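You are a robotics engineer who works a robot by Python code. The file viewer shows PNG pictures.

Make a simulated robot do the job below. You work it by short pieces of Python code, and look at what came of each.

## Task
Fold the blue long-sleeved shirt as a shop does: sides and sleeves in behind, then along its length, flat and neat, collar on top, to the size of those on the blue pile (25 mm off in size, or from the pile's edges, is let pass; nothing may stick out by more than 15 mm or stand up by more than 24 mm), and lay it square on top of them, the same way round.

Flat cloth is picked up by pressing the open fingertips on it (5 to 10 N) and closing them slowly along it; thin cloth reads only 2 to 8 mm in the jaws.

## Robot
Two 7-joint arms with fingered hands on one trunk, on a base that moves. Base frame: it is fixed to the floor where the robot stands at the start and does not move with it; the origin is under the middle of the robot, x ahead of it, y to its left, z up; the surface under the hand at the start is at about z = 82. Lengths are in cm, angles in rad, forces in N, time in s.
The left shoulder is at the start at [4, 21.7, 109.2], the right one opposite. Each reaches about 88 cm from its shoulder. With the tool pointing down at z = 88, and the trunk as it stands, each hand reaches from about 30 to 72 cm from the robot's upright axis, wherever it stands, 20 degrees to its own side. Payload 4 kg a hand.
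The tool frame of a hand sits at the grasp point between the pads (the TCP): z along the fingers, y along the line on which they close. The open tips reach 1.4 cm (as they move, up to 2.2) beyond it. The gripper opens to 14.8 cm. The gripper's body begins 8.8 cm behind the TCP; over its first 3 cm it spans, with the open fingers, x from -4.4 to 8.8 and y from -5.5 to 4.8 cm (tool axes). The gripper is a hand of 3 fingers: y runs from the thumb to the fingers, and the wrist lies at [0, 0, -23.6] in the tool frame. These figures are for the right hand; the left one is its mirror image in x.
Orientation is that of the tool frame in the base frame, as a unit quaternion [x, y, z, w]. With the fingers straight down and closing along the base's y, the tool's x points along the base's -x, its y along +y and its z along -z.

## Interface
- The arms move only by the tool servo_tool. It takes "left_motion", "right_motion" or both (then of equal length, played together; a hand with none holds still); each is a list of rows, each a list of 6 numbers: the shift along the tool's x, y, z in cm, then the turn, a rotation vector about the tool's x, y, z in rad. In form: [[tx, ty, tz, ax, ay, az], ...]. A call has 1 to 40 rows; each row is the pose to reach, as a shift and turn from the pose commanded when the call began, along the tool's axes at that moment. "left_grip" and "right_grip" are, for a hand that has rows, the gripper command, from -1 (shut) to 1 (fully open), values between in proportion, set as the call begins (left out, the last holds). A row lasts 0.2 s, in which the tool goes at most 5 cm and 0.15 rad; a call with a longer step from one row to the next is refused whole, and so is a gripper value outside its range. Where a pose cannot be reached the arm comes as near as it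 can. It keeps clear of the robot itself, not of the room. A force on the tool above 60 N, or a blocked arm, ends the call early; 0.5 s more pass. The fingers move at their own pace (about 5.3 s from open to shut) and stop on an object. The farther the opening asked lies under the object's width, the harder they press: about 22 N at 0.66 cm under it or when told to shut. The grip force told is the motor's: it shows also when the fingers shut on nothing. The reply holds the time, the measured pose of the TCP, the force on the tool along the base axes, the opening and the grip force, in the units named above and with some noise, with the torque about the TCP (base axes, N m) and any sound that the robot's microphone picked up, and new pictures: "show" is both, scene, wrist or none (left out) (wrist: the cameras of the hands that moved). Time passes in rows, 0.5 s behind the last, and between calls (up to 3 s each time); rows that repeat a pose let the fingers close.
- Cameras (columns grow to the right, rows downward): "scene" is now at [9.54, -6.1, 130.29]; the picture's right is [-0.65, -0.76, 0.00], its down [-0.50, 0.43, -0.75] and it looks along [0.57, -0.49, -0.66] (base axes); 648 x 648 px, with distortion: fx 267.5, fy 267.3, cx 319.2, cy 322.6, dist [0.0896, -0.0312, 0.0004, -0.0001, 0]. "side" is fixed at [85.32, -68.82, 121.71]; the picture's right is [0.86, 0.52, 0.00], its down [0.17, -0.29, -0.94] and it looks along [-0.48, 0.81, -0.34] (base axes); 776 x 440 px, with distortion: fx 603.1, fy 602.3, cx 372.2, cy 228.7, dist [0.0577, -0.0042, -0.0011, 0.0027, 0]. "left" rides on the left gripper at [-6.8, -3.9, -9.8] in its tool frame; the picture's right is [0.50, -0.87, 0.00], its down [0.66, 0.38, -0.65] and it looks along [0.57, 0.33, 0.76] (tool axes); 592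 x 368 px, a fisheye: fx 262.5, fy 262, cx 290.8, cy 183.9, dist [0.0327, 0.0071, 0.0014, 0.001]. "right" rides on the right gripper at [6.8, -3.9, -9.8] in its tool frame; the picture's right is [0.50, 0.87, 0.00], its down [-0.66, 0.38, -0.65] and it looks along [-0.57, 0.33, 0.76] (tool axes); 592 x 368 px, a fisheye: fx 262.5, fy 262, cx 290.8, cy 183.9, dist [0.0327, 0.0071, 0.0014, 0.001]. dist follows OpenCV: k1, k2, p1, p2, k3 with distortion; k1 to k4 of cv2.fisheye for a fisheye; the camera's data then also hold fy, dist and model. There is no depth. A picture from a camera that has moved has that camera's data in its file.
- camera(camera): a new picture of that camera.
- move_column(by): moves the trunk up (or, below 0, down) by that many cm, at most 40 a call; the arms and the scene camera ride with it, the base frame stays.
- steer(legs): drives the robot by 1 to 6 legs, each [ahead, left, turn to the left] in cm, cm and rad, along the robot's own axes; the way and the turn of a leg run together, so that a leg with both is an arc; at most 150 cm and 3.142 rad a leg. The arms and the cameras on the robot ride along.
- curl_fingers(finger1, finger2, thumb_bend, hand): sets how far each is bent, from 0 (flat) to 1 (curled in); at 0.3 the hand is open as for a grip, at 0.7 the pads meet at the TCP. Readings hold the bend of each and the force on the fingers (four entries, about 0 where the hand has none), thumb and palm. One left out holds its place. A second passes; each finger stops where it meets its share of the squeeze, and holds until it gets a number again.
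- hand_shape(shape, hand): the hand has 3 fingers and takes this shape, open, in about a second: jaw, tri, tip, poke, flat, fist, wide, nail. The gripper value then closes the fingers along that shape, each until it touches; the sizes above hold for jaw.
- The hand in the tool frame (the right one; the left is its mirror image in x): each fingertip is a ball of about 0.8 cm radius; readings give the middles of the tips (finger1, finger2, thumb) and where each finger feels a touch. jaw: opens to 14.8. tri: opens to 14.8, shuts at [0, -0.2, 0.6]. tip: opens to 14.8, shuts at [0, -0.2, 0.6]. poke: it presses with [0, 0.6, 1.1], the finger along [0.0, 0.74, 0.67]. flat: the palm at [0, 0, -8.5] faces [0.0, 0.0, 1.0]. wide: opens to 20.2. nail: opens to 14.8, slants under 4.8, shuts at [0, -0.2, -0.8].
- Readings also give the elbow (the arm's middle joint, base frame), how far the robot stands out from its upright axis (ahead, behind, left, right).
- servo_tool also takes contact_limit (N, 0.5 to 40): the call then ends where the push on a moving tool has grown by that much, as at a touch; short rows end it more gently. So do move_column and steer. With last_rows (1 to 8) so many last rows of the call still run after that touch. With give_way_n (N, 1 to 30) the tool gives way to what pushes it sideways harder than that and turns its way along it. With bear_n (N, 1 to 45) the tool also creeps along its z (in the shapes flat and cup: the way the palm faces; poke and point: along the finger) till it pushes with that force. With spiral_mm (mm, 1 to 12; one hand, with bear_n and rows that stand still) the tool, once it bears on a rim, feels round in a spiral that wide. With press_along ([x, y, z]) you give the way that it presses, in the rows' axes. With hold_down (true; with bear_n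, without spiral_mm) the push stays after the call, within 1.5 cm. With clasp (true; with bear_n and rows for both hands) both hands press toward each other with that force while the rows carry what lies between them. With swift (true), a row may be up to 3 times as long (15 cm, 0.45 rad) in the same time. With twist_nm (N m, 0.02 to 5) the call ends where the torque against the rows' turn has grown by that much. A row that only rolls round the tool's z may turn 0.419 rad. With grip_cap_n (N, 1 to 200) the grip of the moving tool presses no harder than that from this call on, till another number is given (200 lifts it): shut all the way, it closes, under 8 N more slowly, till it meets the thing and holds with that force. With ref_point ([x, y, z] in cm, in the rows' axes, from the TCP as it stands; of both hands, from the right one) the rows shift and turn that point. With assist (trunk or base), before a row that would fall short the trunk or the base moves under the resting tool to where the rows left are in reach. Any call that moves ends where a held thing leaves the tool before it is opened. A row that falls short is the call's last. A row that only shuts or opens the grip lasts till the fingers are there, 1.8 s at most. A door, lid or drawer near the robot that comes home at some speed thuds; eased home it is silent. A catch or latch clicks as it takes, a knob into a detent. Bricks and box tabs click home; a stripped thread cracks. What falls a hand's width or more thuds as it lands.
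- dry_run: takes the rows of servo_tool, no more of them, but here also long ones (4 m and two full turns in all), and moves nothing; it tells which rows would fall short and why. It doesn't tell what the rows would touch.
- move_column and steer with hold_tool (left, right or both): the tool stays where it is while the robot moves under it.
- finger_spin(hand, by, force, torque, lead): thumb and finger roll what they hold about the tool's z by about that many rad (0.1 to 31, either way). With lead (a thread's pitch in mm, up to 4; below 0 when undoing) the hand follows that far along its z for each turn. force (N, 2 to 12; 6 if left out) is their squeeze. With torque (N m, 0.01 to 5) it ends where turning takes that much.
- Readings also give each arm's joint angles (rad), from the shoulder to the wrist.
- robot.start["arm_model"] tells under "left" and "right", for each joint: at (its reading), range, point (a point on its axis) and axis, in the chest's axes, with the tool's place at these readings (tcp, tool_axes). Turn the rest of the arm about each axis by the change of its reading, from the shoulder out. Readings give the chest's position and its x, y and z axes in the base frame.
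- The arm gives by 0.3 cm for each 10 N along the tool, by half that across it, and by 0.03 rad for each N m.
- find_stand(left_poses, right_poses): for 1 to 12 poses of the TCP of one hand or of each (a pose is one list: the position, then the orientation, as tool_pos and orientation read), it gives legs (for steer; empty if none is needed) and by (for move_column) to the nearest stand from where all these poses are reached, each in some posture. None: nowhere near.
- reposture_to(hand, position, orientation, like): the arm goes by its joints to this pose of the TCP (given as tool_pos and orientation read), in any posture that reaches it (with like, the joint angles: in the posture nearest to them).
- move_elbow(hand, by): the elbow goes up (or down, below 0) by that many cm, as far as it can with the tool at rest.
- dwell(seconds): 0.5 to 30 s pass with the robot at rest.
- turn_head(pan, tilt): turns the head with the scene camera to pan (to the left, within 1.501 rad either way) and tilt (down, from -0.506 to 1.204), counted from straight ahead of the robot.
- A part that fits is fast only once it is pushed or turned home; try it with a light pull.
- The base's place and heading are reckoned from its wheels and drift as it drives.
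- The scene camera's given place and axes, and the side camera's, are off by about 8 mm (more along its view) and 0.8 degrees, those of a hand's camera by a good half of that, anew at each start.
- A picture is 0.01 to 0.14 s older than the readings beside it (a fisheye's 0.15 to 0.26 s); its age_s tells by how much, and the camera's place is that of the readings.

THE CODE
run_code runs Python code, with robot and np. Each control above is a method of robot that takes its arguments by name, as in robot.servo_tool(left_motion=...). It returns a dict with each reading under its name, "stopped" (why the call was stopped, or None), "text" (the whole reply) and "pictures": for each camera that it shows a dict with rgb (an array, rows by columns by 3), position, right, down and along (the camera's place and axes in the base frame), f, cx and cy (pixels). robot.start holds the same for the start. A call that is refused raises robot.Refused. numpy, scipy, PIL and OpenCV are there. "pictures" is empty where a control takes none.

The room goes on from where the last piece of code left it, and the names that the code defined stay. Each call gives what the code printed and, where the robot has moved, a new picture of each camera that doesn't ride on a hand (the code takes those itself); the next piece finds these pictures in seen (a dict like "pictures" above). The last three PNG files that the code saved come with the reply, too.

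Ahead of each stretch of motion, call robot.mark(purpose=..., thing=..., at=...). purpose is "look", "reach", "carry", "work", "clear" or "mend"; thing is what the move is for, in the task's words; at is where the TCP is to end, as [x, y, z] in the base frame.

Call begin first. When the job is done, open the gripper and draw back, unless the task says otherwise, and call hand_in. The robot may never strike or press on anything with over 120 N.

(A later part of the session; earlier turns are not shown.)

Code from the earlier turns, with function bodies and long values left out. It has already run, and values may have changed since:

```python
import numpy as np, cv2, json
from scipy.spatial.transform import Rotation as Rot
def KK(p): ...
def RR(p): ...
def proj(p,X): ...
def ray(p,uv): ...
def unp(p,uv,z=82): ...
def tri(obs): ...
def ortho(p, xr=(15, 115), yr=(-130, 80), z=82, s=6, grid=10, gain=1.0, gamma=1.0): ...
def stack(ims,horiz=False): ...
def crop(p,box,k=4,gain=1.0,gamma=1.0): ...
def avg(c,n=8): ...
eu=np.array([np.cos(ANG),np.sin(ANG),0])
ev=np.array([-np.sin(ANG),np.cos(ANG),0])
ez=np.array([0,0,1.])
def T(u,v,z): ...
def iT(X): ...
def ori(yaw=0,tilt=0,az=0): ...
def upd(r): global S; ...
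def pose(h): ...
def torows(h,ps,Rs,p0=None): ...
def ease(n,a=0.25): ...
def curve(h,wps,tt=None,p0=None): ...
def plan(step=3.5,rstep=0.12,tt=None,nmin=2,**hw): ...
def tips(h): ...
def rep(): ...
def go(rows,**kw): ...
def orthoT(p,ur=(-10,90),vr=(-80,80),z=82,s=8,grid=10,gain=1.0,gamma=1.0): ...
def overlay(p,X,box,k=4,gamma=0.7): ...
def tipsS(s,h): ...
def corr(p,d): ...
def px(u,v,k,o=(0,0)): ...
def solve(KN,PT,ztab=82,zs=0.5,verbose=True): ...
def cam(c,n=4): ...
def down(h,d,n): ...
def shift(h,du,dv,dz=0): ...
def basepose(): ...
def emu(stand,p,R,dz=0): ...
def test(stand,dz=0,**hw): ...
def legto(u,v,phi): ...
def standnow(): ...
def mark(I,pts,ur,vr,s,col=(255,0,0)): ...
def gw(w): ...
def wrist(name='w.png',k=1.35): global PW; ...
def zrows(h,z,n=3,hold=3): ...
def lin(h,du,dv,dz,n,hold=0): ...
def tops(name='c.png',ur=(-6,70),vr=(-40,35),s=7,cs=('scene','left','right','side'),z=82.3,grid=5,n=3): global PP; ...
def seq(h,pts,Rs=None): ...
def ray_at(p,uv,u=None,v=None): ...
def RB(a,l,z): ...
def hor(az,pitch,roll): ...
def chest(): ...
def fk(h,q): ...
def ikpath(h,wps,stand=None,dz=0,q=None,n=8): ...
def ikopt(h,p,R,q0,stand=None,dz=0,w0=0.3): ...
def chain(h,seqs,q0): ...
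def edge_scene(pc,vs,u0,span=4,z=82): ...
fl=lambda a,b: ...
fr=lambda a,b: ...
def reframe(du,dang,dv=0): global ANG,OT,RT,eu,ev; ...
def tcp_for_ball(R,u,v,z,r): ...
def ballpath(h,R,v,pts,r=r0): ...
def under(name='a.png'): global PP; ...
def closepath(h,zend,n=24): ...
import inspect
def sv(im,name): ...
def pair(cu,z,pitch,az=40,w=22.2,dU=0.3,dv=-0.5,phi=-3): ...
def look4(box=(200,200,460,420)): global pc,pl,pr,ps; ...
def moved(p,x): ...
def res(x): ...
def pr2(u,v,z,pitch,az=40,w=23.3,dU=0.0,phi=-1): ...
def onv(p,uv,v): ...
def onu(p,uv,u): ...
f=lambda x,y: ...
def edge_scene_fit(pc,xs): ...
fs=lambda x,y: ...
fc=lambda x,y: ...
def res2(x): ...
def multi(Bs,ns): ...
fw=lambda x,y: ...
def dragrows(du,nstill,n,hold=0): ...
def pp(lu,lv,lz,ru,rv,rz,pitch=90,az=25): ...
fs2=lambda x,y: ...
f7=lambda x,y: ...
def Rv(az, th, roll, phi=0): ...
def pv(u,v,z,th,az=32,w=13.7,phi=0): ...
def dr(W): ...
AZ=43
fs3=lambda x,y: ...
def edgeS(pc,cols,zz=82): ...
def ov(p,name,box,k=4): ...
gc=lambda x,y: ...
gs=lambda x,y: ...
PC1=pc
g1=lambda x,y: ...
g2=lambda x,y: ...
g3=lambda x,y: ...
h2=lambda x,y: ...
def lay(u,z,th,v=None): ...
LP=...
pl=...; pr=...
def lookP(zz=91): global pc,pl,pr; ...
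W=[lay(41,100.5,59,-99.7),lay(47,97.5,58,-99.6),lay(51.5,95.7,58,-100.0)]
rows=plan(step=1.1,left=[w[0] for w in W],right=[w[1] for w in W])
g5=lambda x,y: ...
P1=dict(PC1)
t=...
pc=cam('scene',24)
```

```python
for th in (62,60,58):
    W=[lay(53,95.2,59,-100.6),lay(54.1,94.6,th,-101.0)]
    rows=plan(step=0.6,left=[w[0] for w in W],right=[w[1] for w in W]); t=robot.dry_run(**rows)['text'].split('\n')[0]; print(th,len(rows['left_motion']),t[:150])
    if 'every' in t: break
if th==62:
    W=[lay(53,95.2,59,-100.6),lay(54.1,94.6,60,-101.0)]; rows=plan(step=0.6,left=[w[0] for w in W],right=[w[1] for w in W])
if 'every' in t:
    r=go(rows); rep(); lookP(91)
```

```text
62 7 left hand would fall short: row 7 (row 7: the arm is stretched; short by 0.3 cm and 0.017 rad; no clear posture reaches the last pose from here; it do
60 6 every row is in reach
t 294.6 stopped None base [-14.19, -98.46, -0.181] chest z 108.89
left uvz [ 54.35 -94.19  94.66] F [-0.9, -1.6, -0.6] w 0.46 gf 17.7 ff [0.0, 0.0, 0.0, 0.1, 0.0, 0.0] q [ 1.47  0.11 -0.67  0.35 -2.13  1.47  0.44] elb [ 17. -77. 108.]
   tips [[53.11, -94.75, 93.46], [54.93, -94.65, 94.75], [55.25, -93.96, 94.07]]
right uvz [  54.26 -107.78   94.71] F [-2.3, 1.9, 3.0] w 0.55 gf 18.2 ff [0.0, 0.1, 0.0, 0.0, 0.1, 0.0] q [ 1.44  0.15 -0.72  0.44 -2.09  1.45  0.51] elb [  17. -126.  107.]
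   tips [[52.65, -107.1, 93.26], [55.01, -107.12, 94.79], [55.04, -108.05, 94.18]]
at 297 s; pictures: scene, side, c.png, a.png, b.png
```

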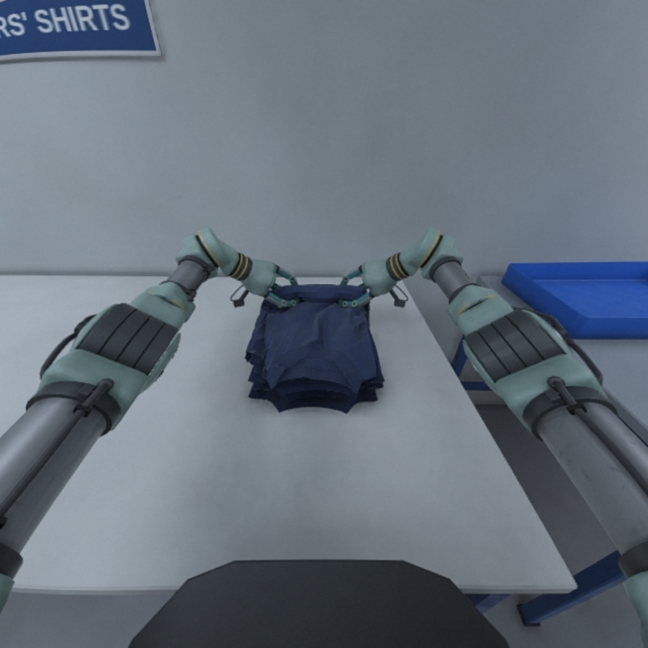

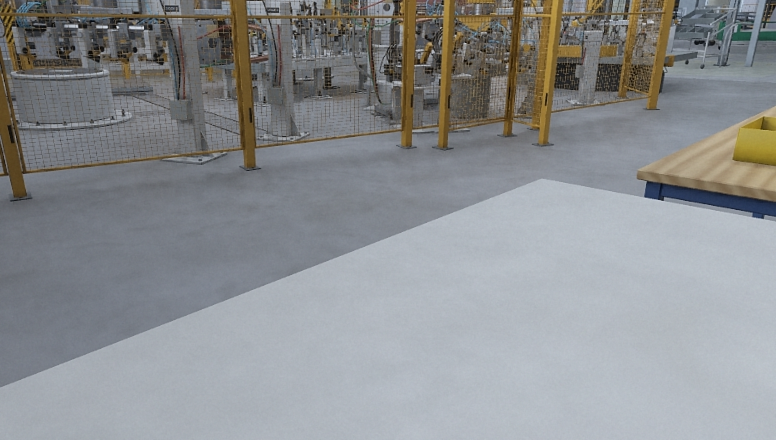

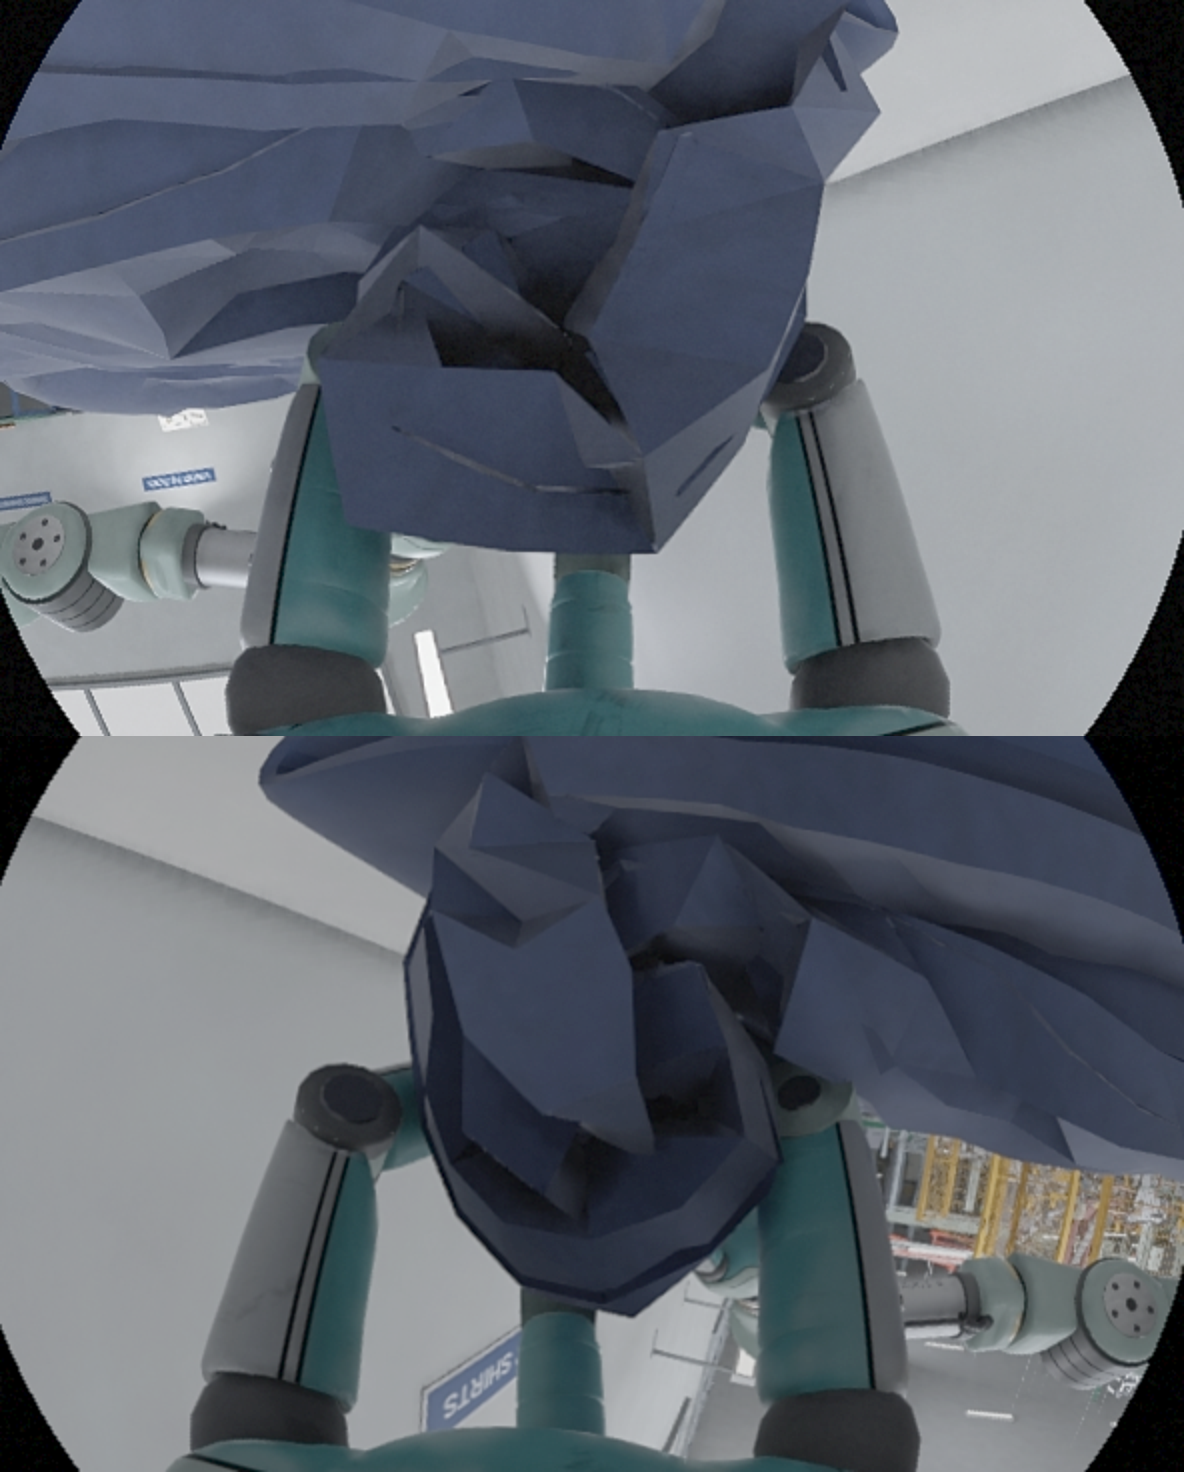

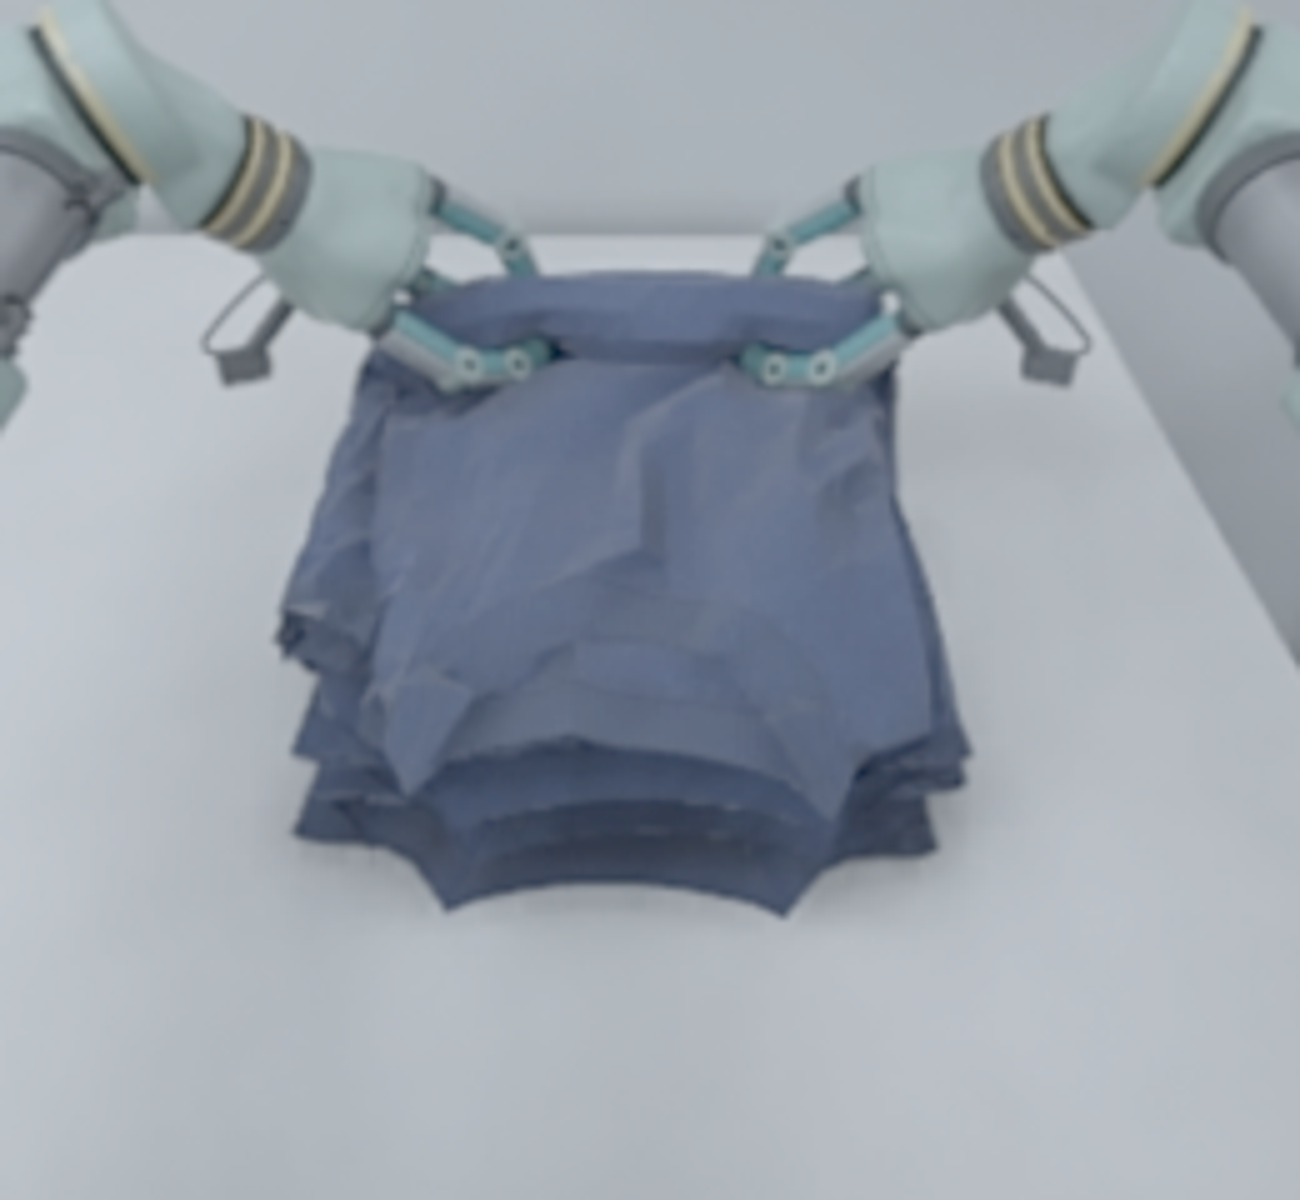

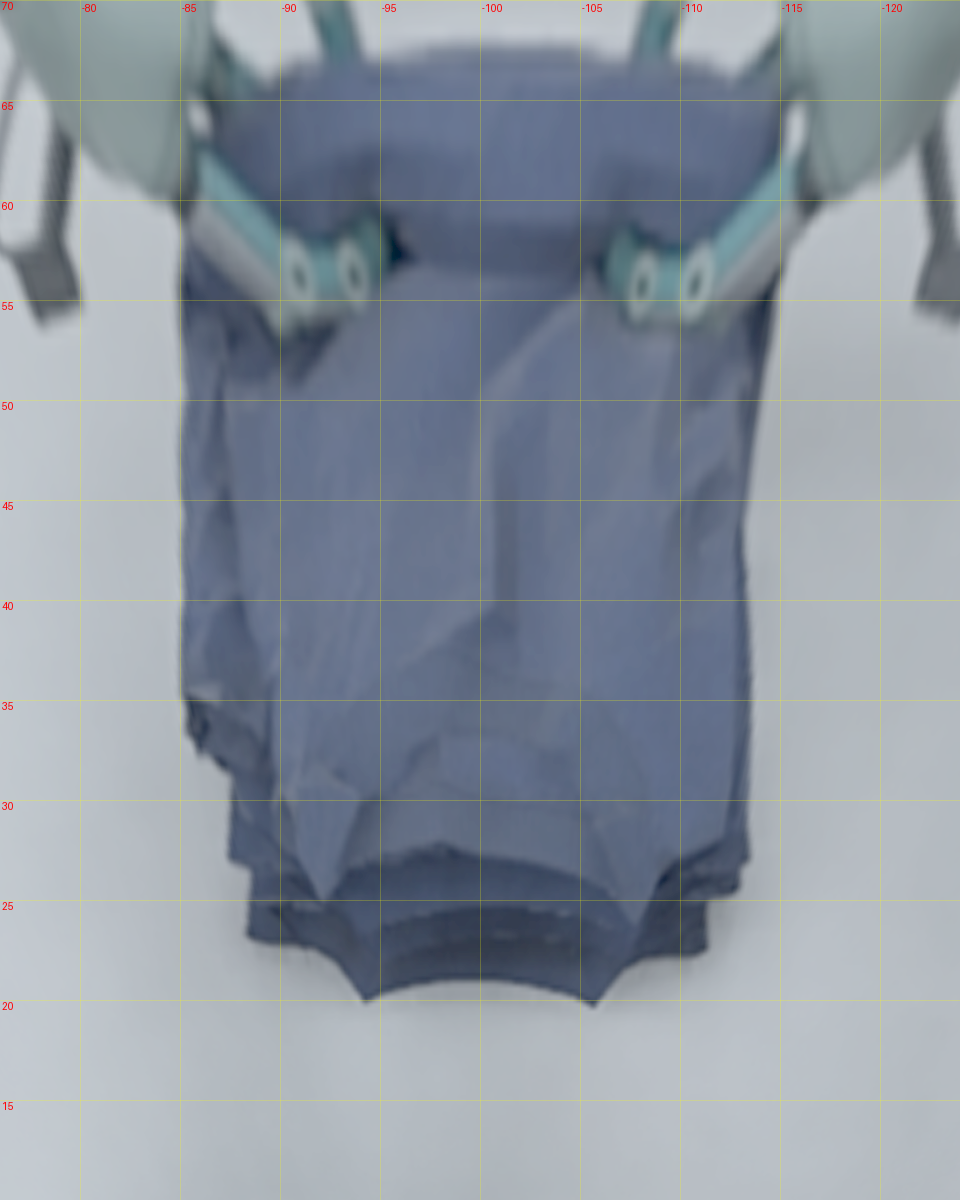

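```python
def rayuvz(p,uv):
    o=iT(np.array(p['position'])); 
    d=np.array(ray(p,np.array([uv],float))).reshape(-1)[:3]
    dd=iT(np.array(p['position'])+d)-o
    return o,dd/np.linalg.norm(dd)
def atv(p,uv,vs):
    o,d=rayuvz(p,uv); return [np.round(o+d*(v-o[1])/d[1],1).tolist() for v in vs]
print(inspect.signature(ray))
for xy in [(15,378),(80,412),(170,415),(290,385)]: print('L',xy,atv(pl,h2(*xy),(-92,-100,-108)))
for xy in [(890,1130-736),(1000,1155-736),(1100,1170-736),(1170,1172-736)]: print('R',xy,atv(pr,h2(*xy),(-108,-100,-92)))
print('stub L cam',atv(pl,h2(657,552),(-87,-88)),atv(pl,h2(350,525),(-86,-87)),'R cam',atv(pr,h2(635,1316-736),(-112,-113)))
print('pile far corner',atv(pr,h2(260,780-736),(-113.5,-114.2)),atv(pl,h2(898,35),(-86.5,-87.5)))
```

```text
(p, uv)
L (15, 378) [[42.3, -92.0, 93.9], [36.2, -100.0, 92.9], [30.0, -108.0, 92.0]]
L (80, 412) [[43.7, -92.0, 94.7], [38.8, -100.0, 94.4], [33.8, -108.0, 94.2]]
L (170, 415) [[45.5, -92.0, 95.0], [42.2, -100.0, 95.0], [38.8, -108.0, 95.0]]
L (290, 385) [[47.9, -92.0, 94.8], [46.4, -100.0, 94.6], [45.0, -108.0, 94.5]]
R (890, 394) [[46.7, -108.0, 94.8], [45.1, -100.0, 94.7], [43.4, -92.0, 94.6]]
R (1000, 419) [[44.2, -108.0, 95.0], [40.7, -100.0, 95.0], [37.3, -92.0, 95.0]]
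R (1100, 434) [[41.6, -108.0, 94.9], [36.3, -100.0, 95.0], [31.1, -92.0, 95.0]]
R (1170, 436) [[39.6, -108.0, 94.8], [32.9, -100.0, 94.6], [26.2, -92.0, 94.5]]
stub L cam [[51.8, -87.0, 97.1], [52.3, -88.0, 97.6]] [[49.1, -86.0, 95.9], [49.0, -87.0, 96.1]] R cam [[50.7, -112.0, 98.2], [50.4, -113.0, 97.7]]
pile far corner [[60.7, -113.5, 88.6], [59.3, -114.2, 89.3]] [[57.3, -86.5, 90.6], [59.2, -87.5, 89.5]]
at 297 s; pictures: none, as the robot has not moved
```

```python
def byball(ub,zb,r,th,az=AZ,vc=-101.0,w=13.6):
    out=[]
    for s,roll in ((1,120),(-1,-120)):
        R=Rv(-s*az,th,roll); low=Rot.from_rotvec(ev*np.radians(th)).apply(-ez); zt=R.apply([0,0,1])
        ball=T(ub,vc+s*(w/2-0.55),zb); out.append((ball-r*low-0.8*zt,R))
    return tuple(out)
b0=byball(52.9,93.35,1.95,60); print([np.round(iT(x[0]),2) for x in b0])
W=[byball(53.1,94.4,2.2,56),byball(53.6,95.1,3.2,51),byball(54.6,95.6,4.5,45)]
print([np.round(iT(w[1][0]),1) for w in W])
rows=multi(W,[3,4,6]); t=robot.dry_run(**rows)['text'].split('\n')[0]; print(t[:200])
W2=W+[byball(56.2,95.8,4.5,39,40),byball(58,96,4.5,32,35)]; print(dr(W2))
```

```text
[array([ 54.3 , -94.2 ,  94.83]), array([  54.3 , -107.8 ,   94.83])]
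[array([  54.6, -107.8,   96.1]), array([  55.7, -107.8,   97.6]), array([  57.4, -107.8,   99.2])]
every row is in reach
every row is in reach
at 299 s; pictures: scene, side
```

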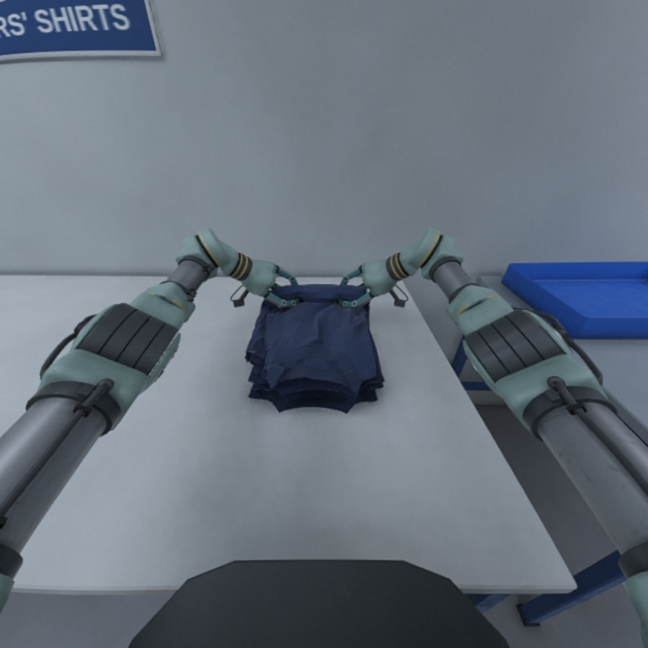

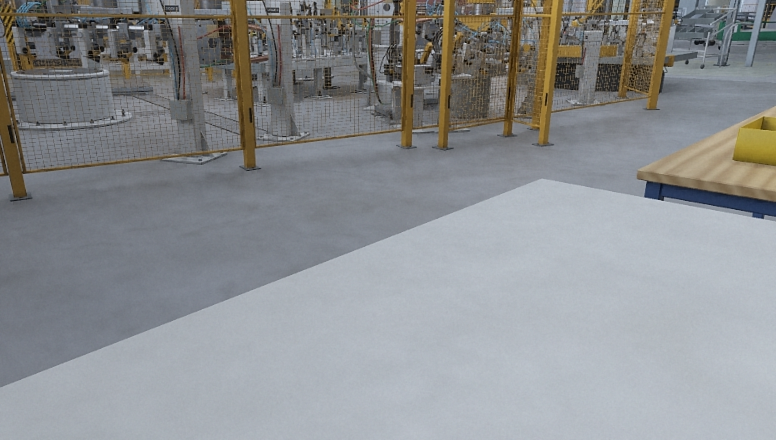

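```python
robot.mark(purpose='clear',thing='fold end of the blue shirt (let go and tip it flat)',at=[float(x) for x in W[2][1][0]])
r=go(rows,left_grip=gw(7.4),right_grip=gw(7.4)); rep(); lookP(93)
```

```text
t 302.1 stopped None base [-14.18, -98.46, -0.181] chest z 108.87
left uvz [ 57.35 -94.23  99.12] F [1.3, -2.0, -1.9] w 7.39 gf 0.0 ff [0.0, 0.0, 0.1, 0.0, 0.0, 0.0] q [ 1.44  0.15 -0.62  0.51 -2.12  1.29  0.45] elb [ 17. -76. 106.]
   tips [[54.5, -94.72, 95.65], [57.49, -97.48, 102.31], [61.11, -91.79, 98.53]]
right uvz [  57.51 -107.81   99.08] F [-0.3, -0.2, 0.4] w 7.38 gf 0.1 ff [0.1, 0.0, 0.0, 0.0, 0.0, 0.0] q [ 1.44  0.16 -0.67  0.51 -2.06  1.27  0.45] elb [  17. -127.  107.]
   tips [[54.67, -107.42, 95.61], [57.49, -104.46, 102.3], [61.26, -110.27, 98.45]]
at 302 s; pictures: scene, side, c.png, a.png, b.png
```

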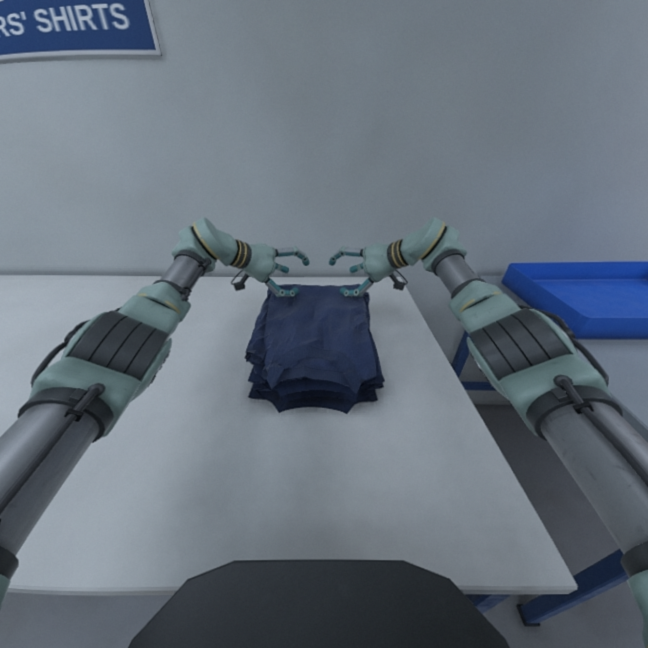

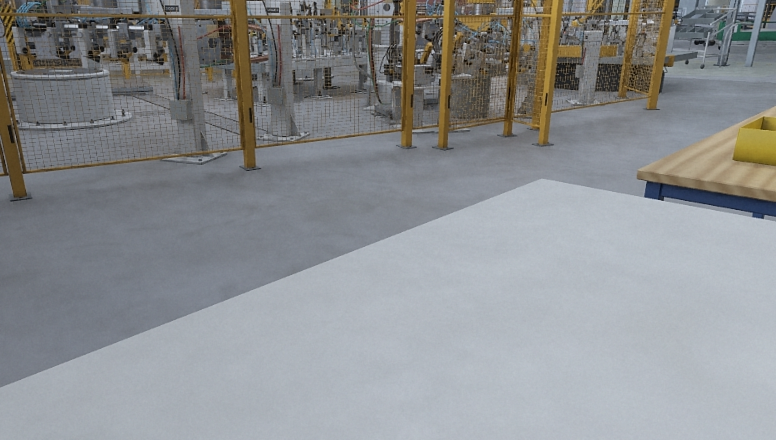

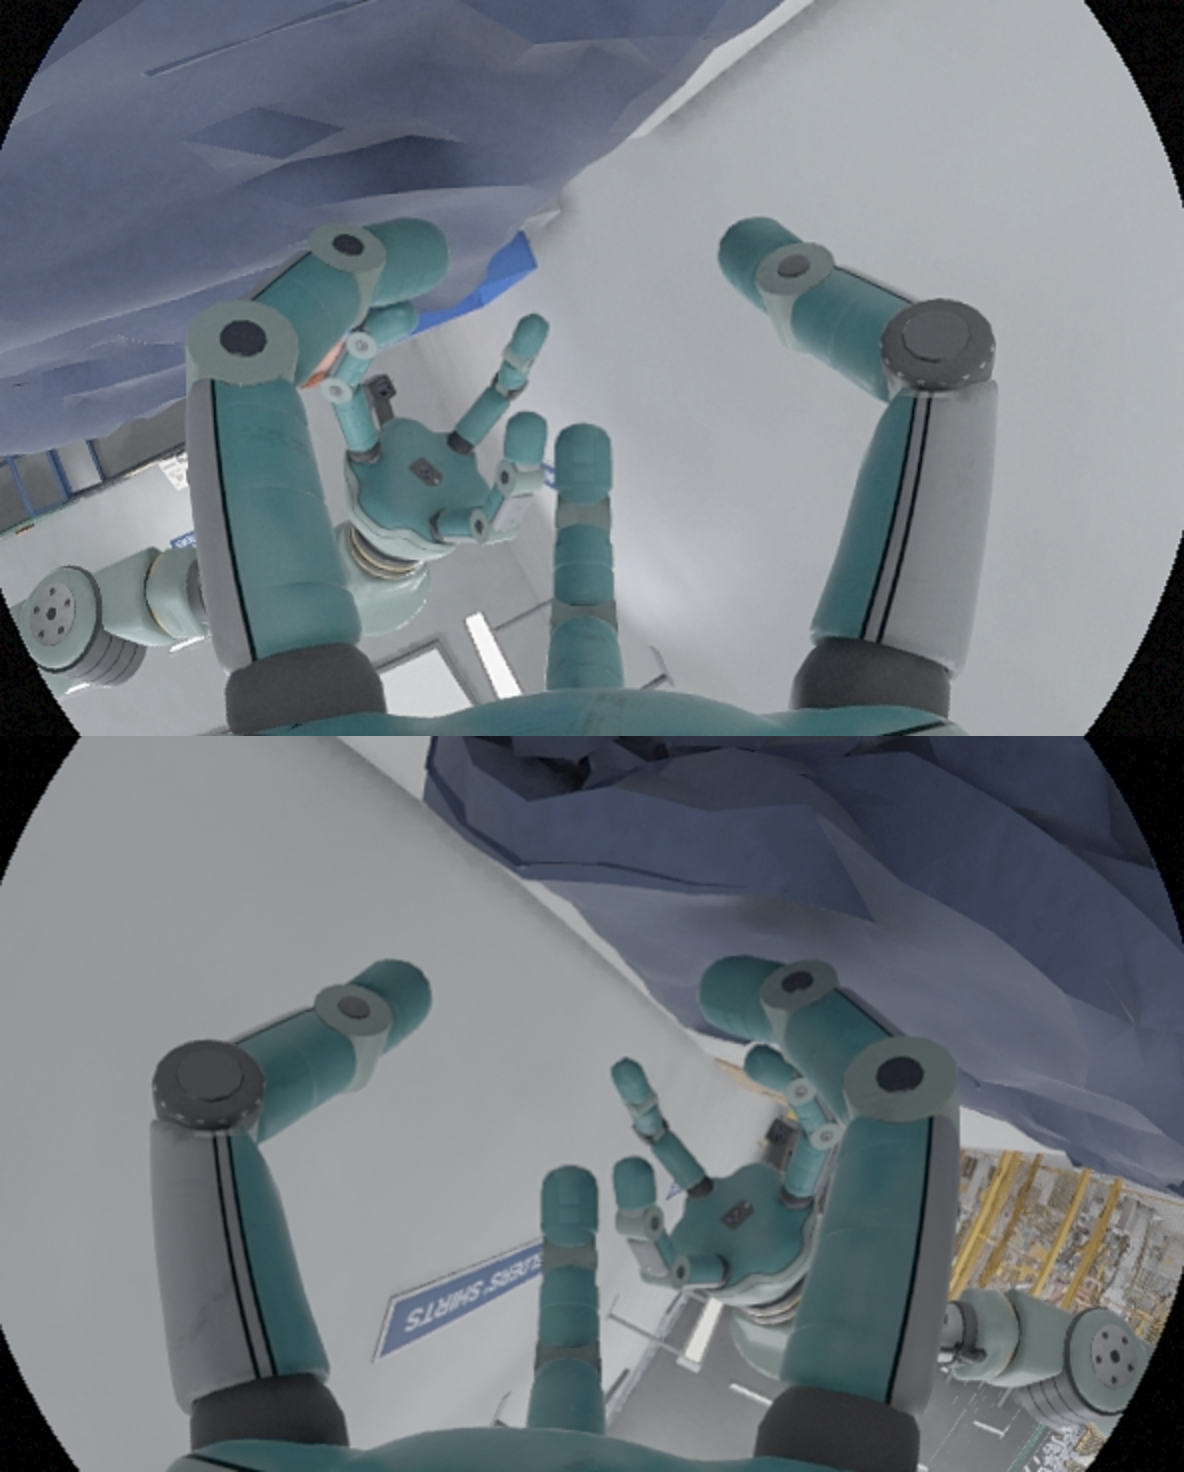

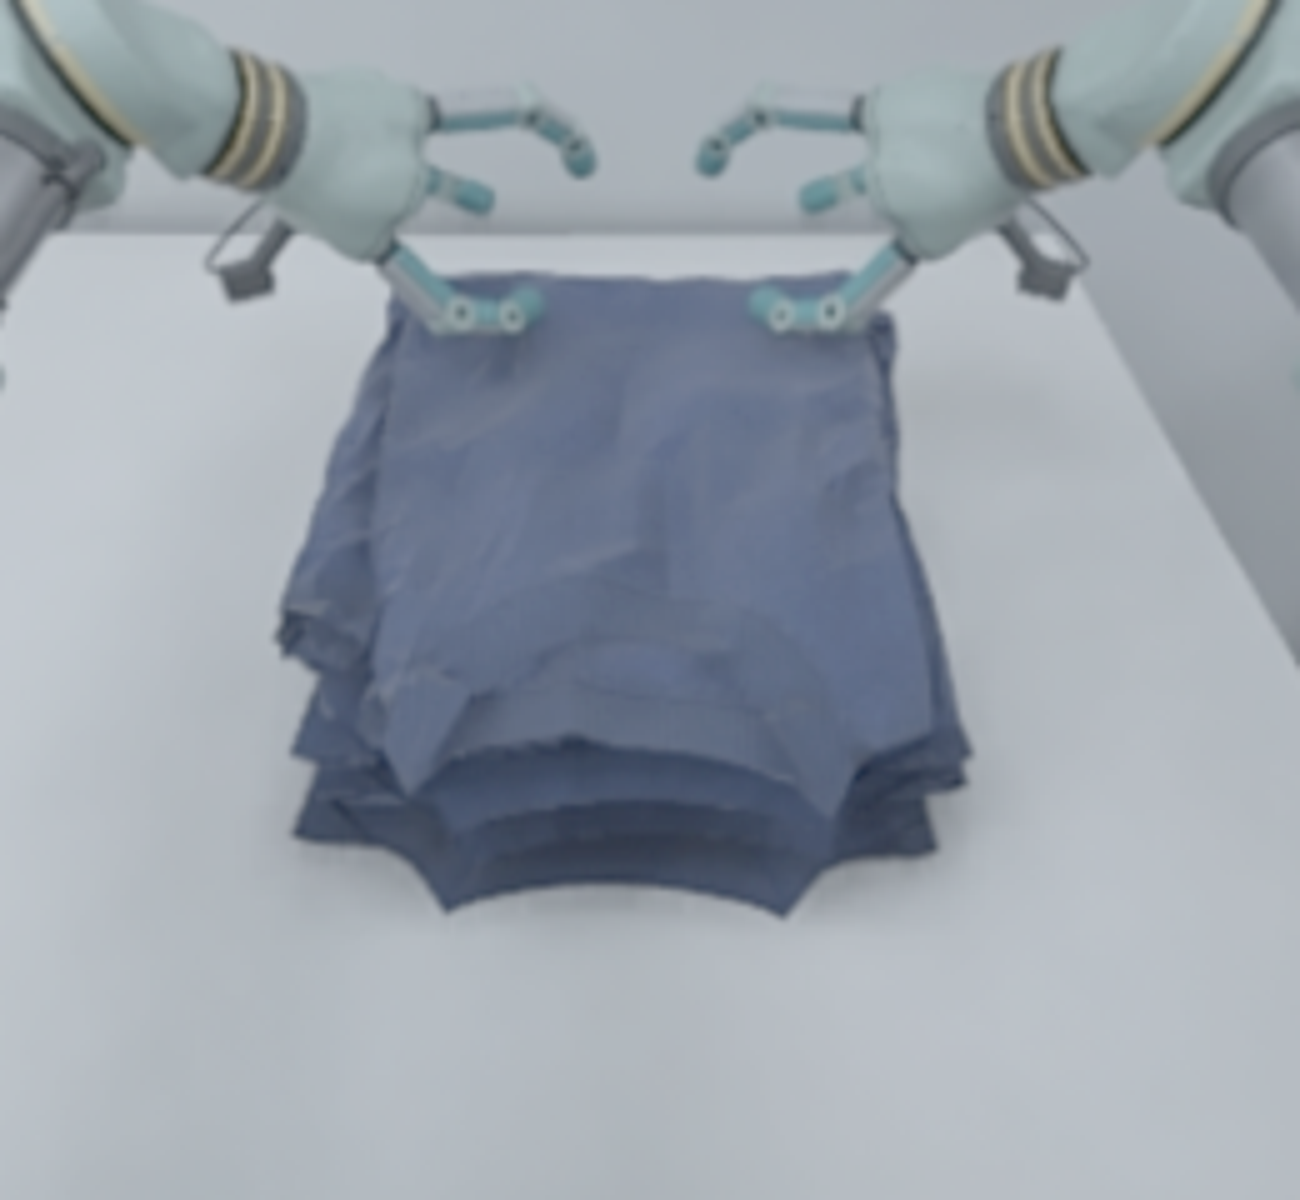

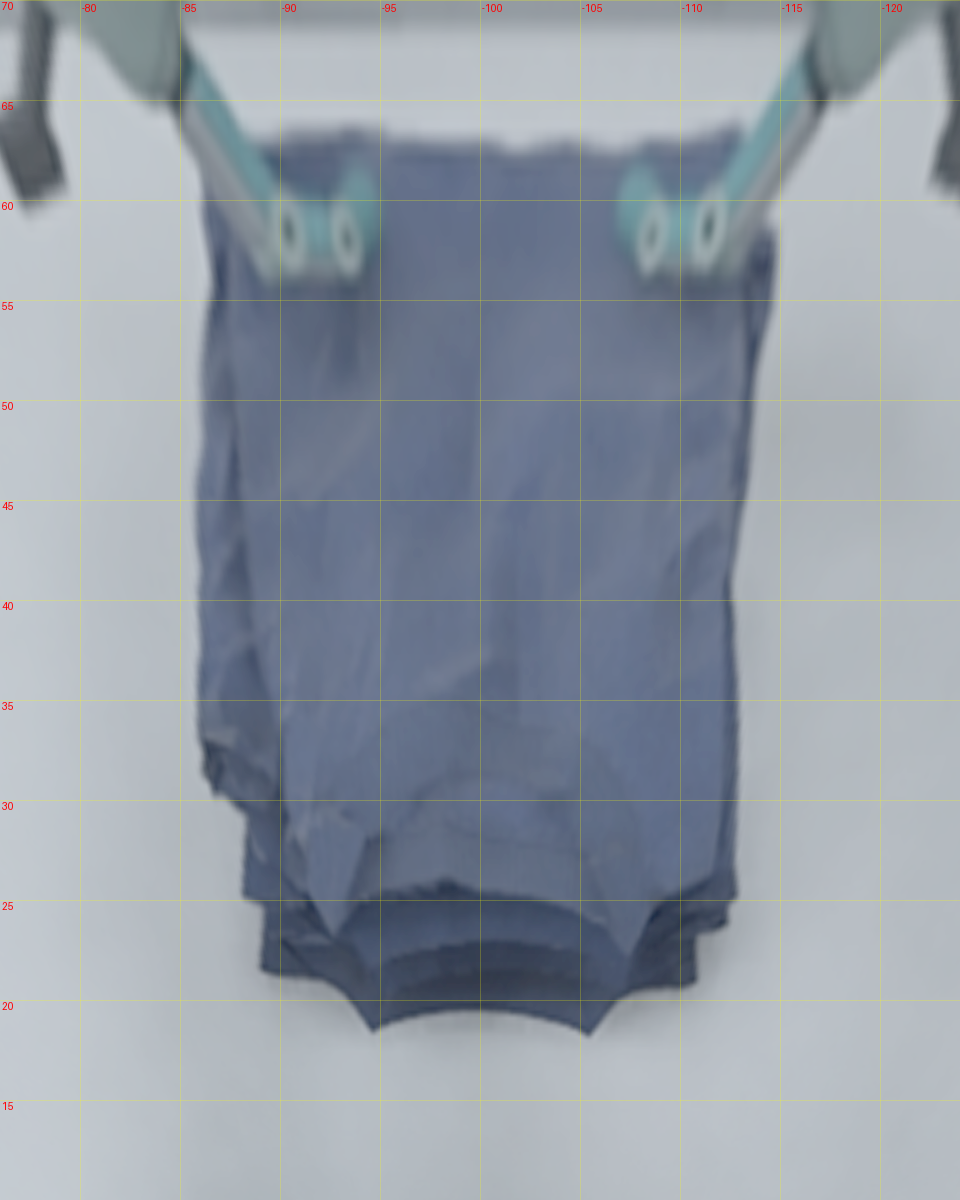

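```python
print(np.round(iT(np.array(pl['position'])),1),np.round(iT(np.array(pr['position'])),1))
for xy in [(5,457),(90,440),(180,402),(300,368),(410,312),(485,275),(525,225),(570,180),(625,140),(690,75),(780,3)]: print('L',xy,atv(pl,h2(*xy),(-88,-94,-100,-107,-113)))
for xy in [(1180,1195),(1100,1168),(1030,1145),(965,1103),(770,1047),(690,1030),(600,935),(530,870),(425,803),(430,740)]: print('R',xy,atv(pr,h2(xy[0],xy[1]-736),(-113,-107,-100,-94,-88)))
sv(np.vstack([np.asarray(crop(pl,(0,0,440,250),3,1.0,0.5).rotate(180)),np.asarray(crop(pr,(152,0,592,250),3,1.0,0.5).rotate(180))]),'c.png')
```

```text
[ 52.5 -82.6  98.3] [  52.4 -119.4   98.1]
L (5, 457) [[48.3, -88.0, 97.3], [43.5, -94.0, 96.2], [38.8, -100.0, 95.1], [33.3, -107.0, 93.9], [28.6, -113.0, 92.8]]
L (90, 440) [[49.4, -88.0, 97.6], [45.9, -94.0, 96.8], [42.5, -100.0, 96.0], [38.4, -107.0, 95.0], [35.0, -113.0, 94.2]]
L (180, 402) [[50.5, -88.0, 97.6], [48.3, -94.0, 96.9], [46.1, -100.0, 96.1], [43.5, -107.0, 95.3], [41.3, -113.0, 94.5]]
L (300, 368) [[51.8, -88.0, 97.8], [51.1, -94.0, 97.3], [50.3, -100.0, 96.7], [49.4, -107.0, 96.1], [48.7, -113.0, 95.5]]
L (410, 312) [[53.1, -88.0, 97.7], [53.7, -94.0, 97.1], [54.3, -100.0, 96.4], [55.1, -107.0, 95.6], [55.7, -113.0, 95.0]]
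L (485, 275) [[54.0, -88.0, 97.6], [55.6, -94.0, 96.9], [57.2, -100.0, 96.1], [59.0, -107.0, 95.3], [60.6, -113.0, 94.5]]
L (525, 225) [[54.6, -88.0, 97.3], [56.9, -94.0, 96.1], [59.2, -100.0, 94.9], [61.9, -107.0, 93.6], [64.2, -113.0, 92.4]]
L (570, 180) [[55.4, -88.0, 96.9], [58.5, -94.0, 95.3], [61.6, -100.0, 93.8], [65.2, -107.0, 92.0], [68.3, -113.0, 90.4]]
L (625, 140) [[56.3, -88.0, 96.6], [60.4, -94.0, 94.7], [64.6, -100.0, 92.7], [69.4, -107.0, 90.5], [73.5, -113.0, 88.6]]
L (690, 75) [[57.8, -88.0, 95.8], [63.6, -94.0, 93.0], [69.4, -100.0, 90.3], [76.1, -107.0, 87.0], [81.9, -113.0, 84.2]]
L (780, 3) [[60.7, -88.0, 94.5], [69.6, -94.0, 90.3], [78.6, -100.0, 86.1], [89.0, -107.0, 81.2], [98.0, -113.0, 77.0]]
R (1180, 1195) [[46.9, -113.0, 96.8], [41.9, -107.0, 95.6], [35.9, -100.0, 94.1], [30.8, -94.0, 92.9], [25.7, -88.0, 91.7]]
R (1100, 1168) [[48.3, -113.0, 97.0], [44.5, -107.0, 95.9], [40.1, -100.0, 94.7], [36.3, -94.0, 93.6], [32.5, -88.0, 92.5]]
R (1030, 1145) [[49.4, -113.0, 97.1], [46.6, -107.0, 96.1], [43.3, -100.0, 95.1], [40.5, -94.0, 94.1], [37.7, -88.0, 93.2]]
R (965, 1103) [[50.4, -113.0, 97.0], [48.5, -107.0, 95.9], [46.3, -100.0, 94.7], [44.4, -94.0, 93.6], [42.6, -88.0, 92.6]]
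R (770, 1047) [[52.8, -113.0, 97.3], [53.3, -107.0, 96.5], [53.8, -100.0, 95.6], [54.2, -94.0, 94.8], [54.6, -88.0, 94.0]]
R (690, 1030) [[53.8, -113.0, 97.4], [55.2, -107.0, 96.8], [56.8, -100.0, 96.0], [58.2, -94.0, 95.4], [59.5, -88.0, 94.8]]
R (600, 935) [[55.5, -113.0, 96.6], [58.4, -107.0, 95.2], [61.8, -100.0, 93.6], [64.7, -94.0, 92.2], [67.6, -88.0, 90.8]]
R (530, 870) [[57.0, -113.0, 95.9], [61.3, -107.0, 93.9], [66.3, -100.0, 91.5], [70.6, -94.0, 89.4], [74.9, -88.0, 87.4]]
R (425, 803) [[59.8, -113.0, 95.0], [66.7, -107.0, 92.1], [74.7, -100.0, 88.7], [81.6, -94.0, 85.8], [88.6, -88.0, 82.9]]
R (430, 740) [[60.5, -113.0, 93.6], [68.1, -107.0, 89.3], [76.9, -100.0, 84.4], [84.5, -94.0, 80.2], [92.1, -88.0, 76.0]]
at 302 s; pictures: c.png
```

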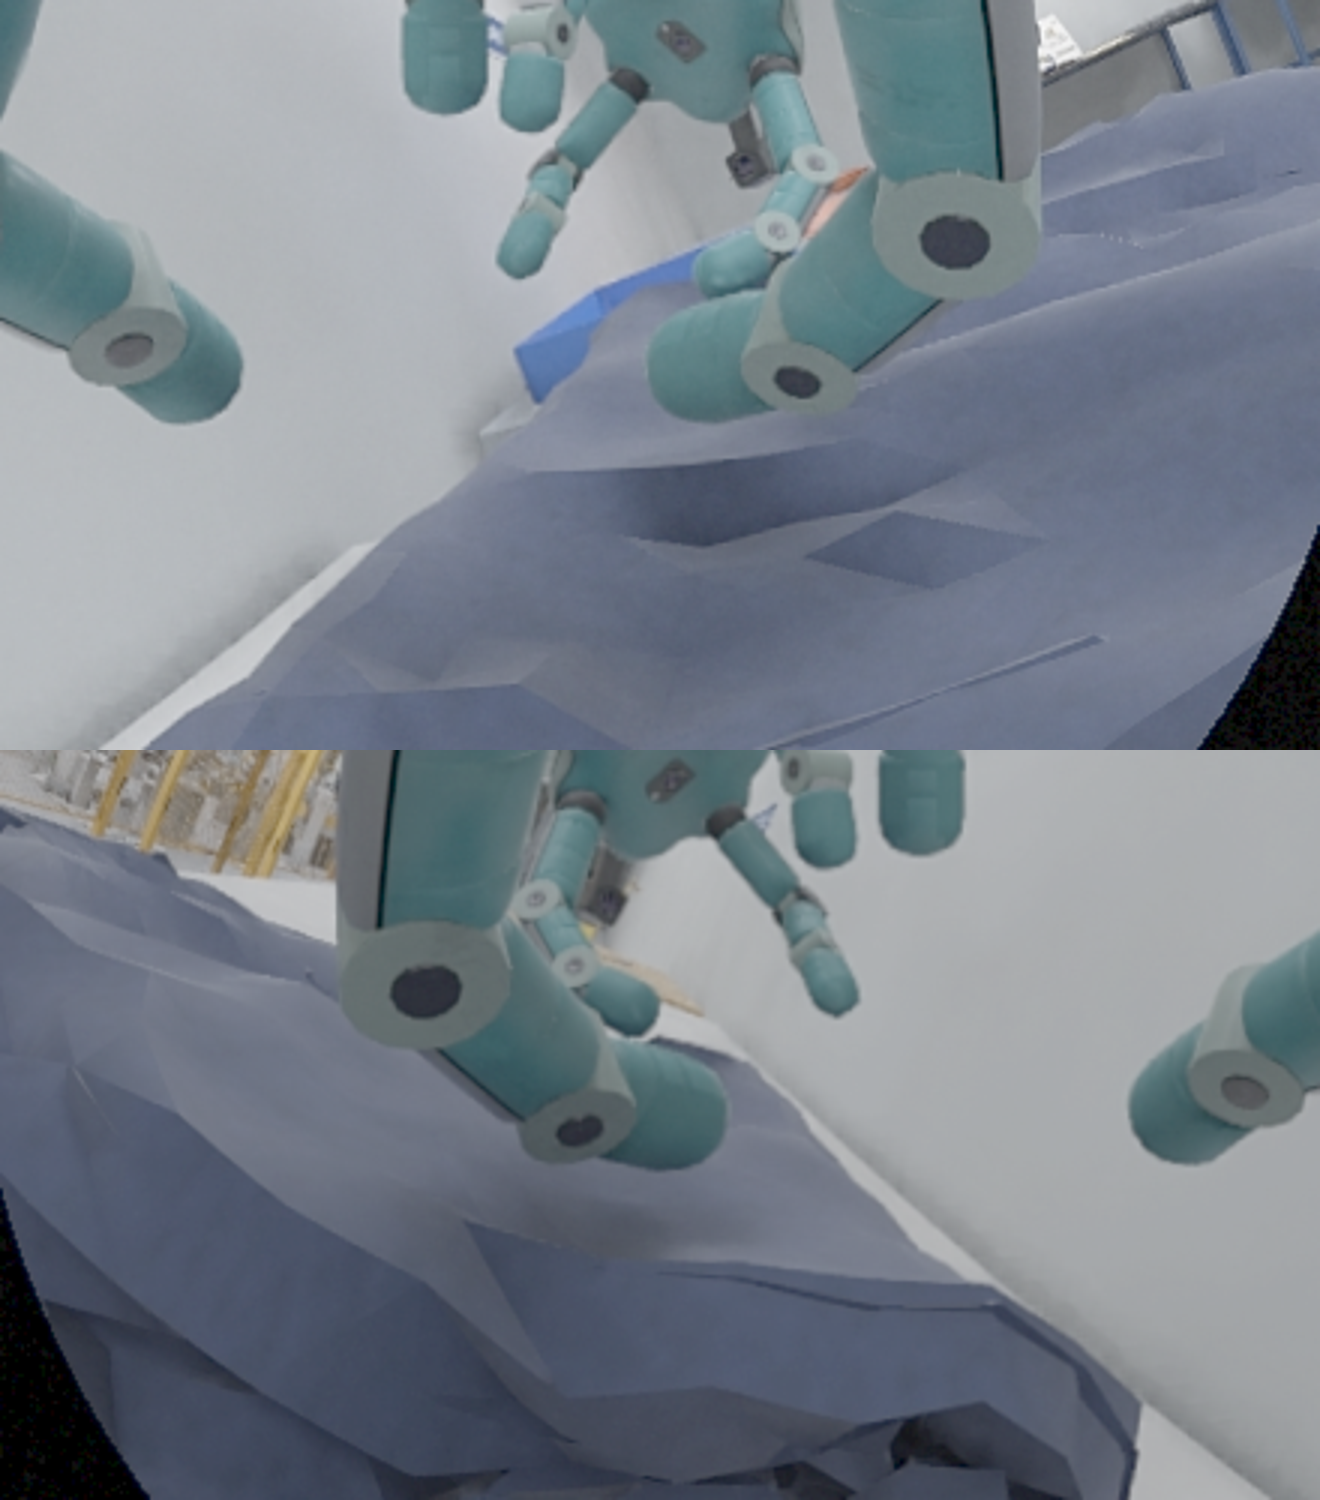

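```python
V0=dict(pc=cam('scene',16),pl=cam('left',16),pr=cam('right',16))
W=[pr2(53,-100.6,102,52,44,w=15,phi=0),pr2(44,-100.3,103,85,27,w=17,phi=0)]
robot.mark(purpose='clear',thing='blue shirt on the pile',at=[float(x) for x in W[1][1][0]])
rows=plan(step=2.5,left=[w[0] for w in W],right=[w[1] for w in W]); t=robot.dry_run(**rows)['text'].split('\n')[0]; print(len(rows['left_motion']),t[:200])
if 'every' in t:
    r=go(rows); rep()
    pc=cam('scene',16); pl=cam('left',16); pr=cam('right',16); V1=dict(pc=pc,pl=pl,pr=pr)
    a=crop(pl,(0,0,592,368),2,1.0,0.55); b=crop(pr,(0,0,592,368),2,1.0,0.55)
    sv(np.vstack([np.asarray(a),np.asarray(b)]),'c.png')
    sv(stack([orthoT(p_,(18,68),(-120,-80),93.5,14,5,1.0,0.5) for p_ in (pl,pc,pr)],True),'b.png')
```

```text
13 every row is in reach
t 305.5 stopped None base [-14.18, -98.46, -0.181] chest z 108.77
left uvz [ 44.07 -91.8  103.13] F [0.9, 0.2, -0.2] w 7.4 gf 0.0 ff [0.1, 0.1, 0.1, 0.0, 0.1, 0.1] q [ 1.83 -0.02 -1.34  0.38 -2.49  2.25  0.17] elb [ 16. -83. 119.]
   tips [[40.15, -89.83, 102.06], [44.42, -96.33, 102.72], [47.89, -89.42, 102.73]]
right uvz [  44.09 -108.73  103.13] F [1.2, 0.8, 0.7] w 7.39 gf 0.1 ff [0.0, 0.0, 0.0, 0.0, 0.0, 0.0] q [ 1.85 -0.1  -1.46  0.23 -2.36  2.21  0.15] elb [  15. -116.  119.]
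   tips [[40.18, -110.74, 102.12], [44.32, -104.11, 102.77], [47.86, -111.2, 102.73]]
at 305 s; pictures: scene, side, c.png, b.png
```

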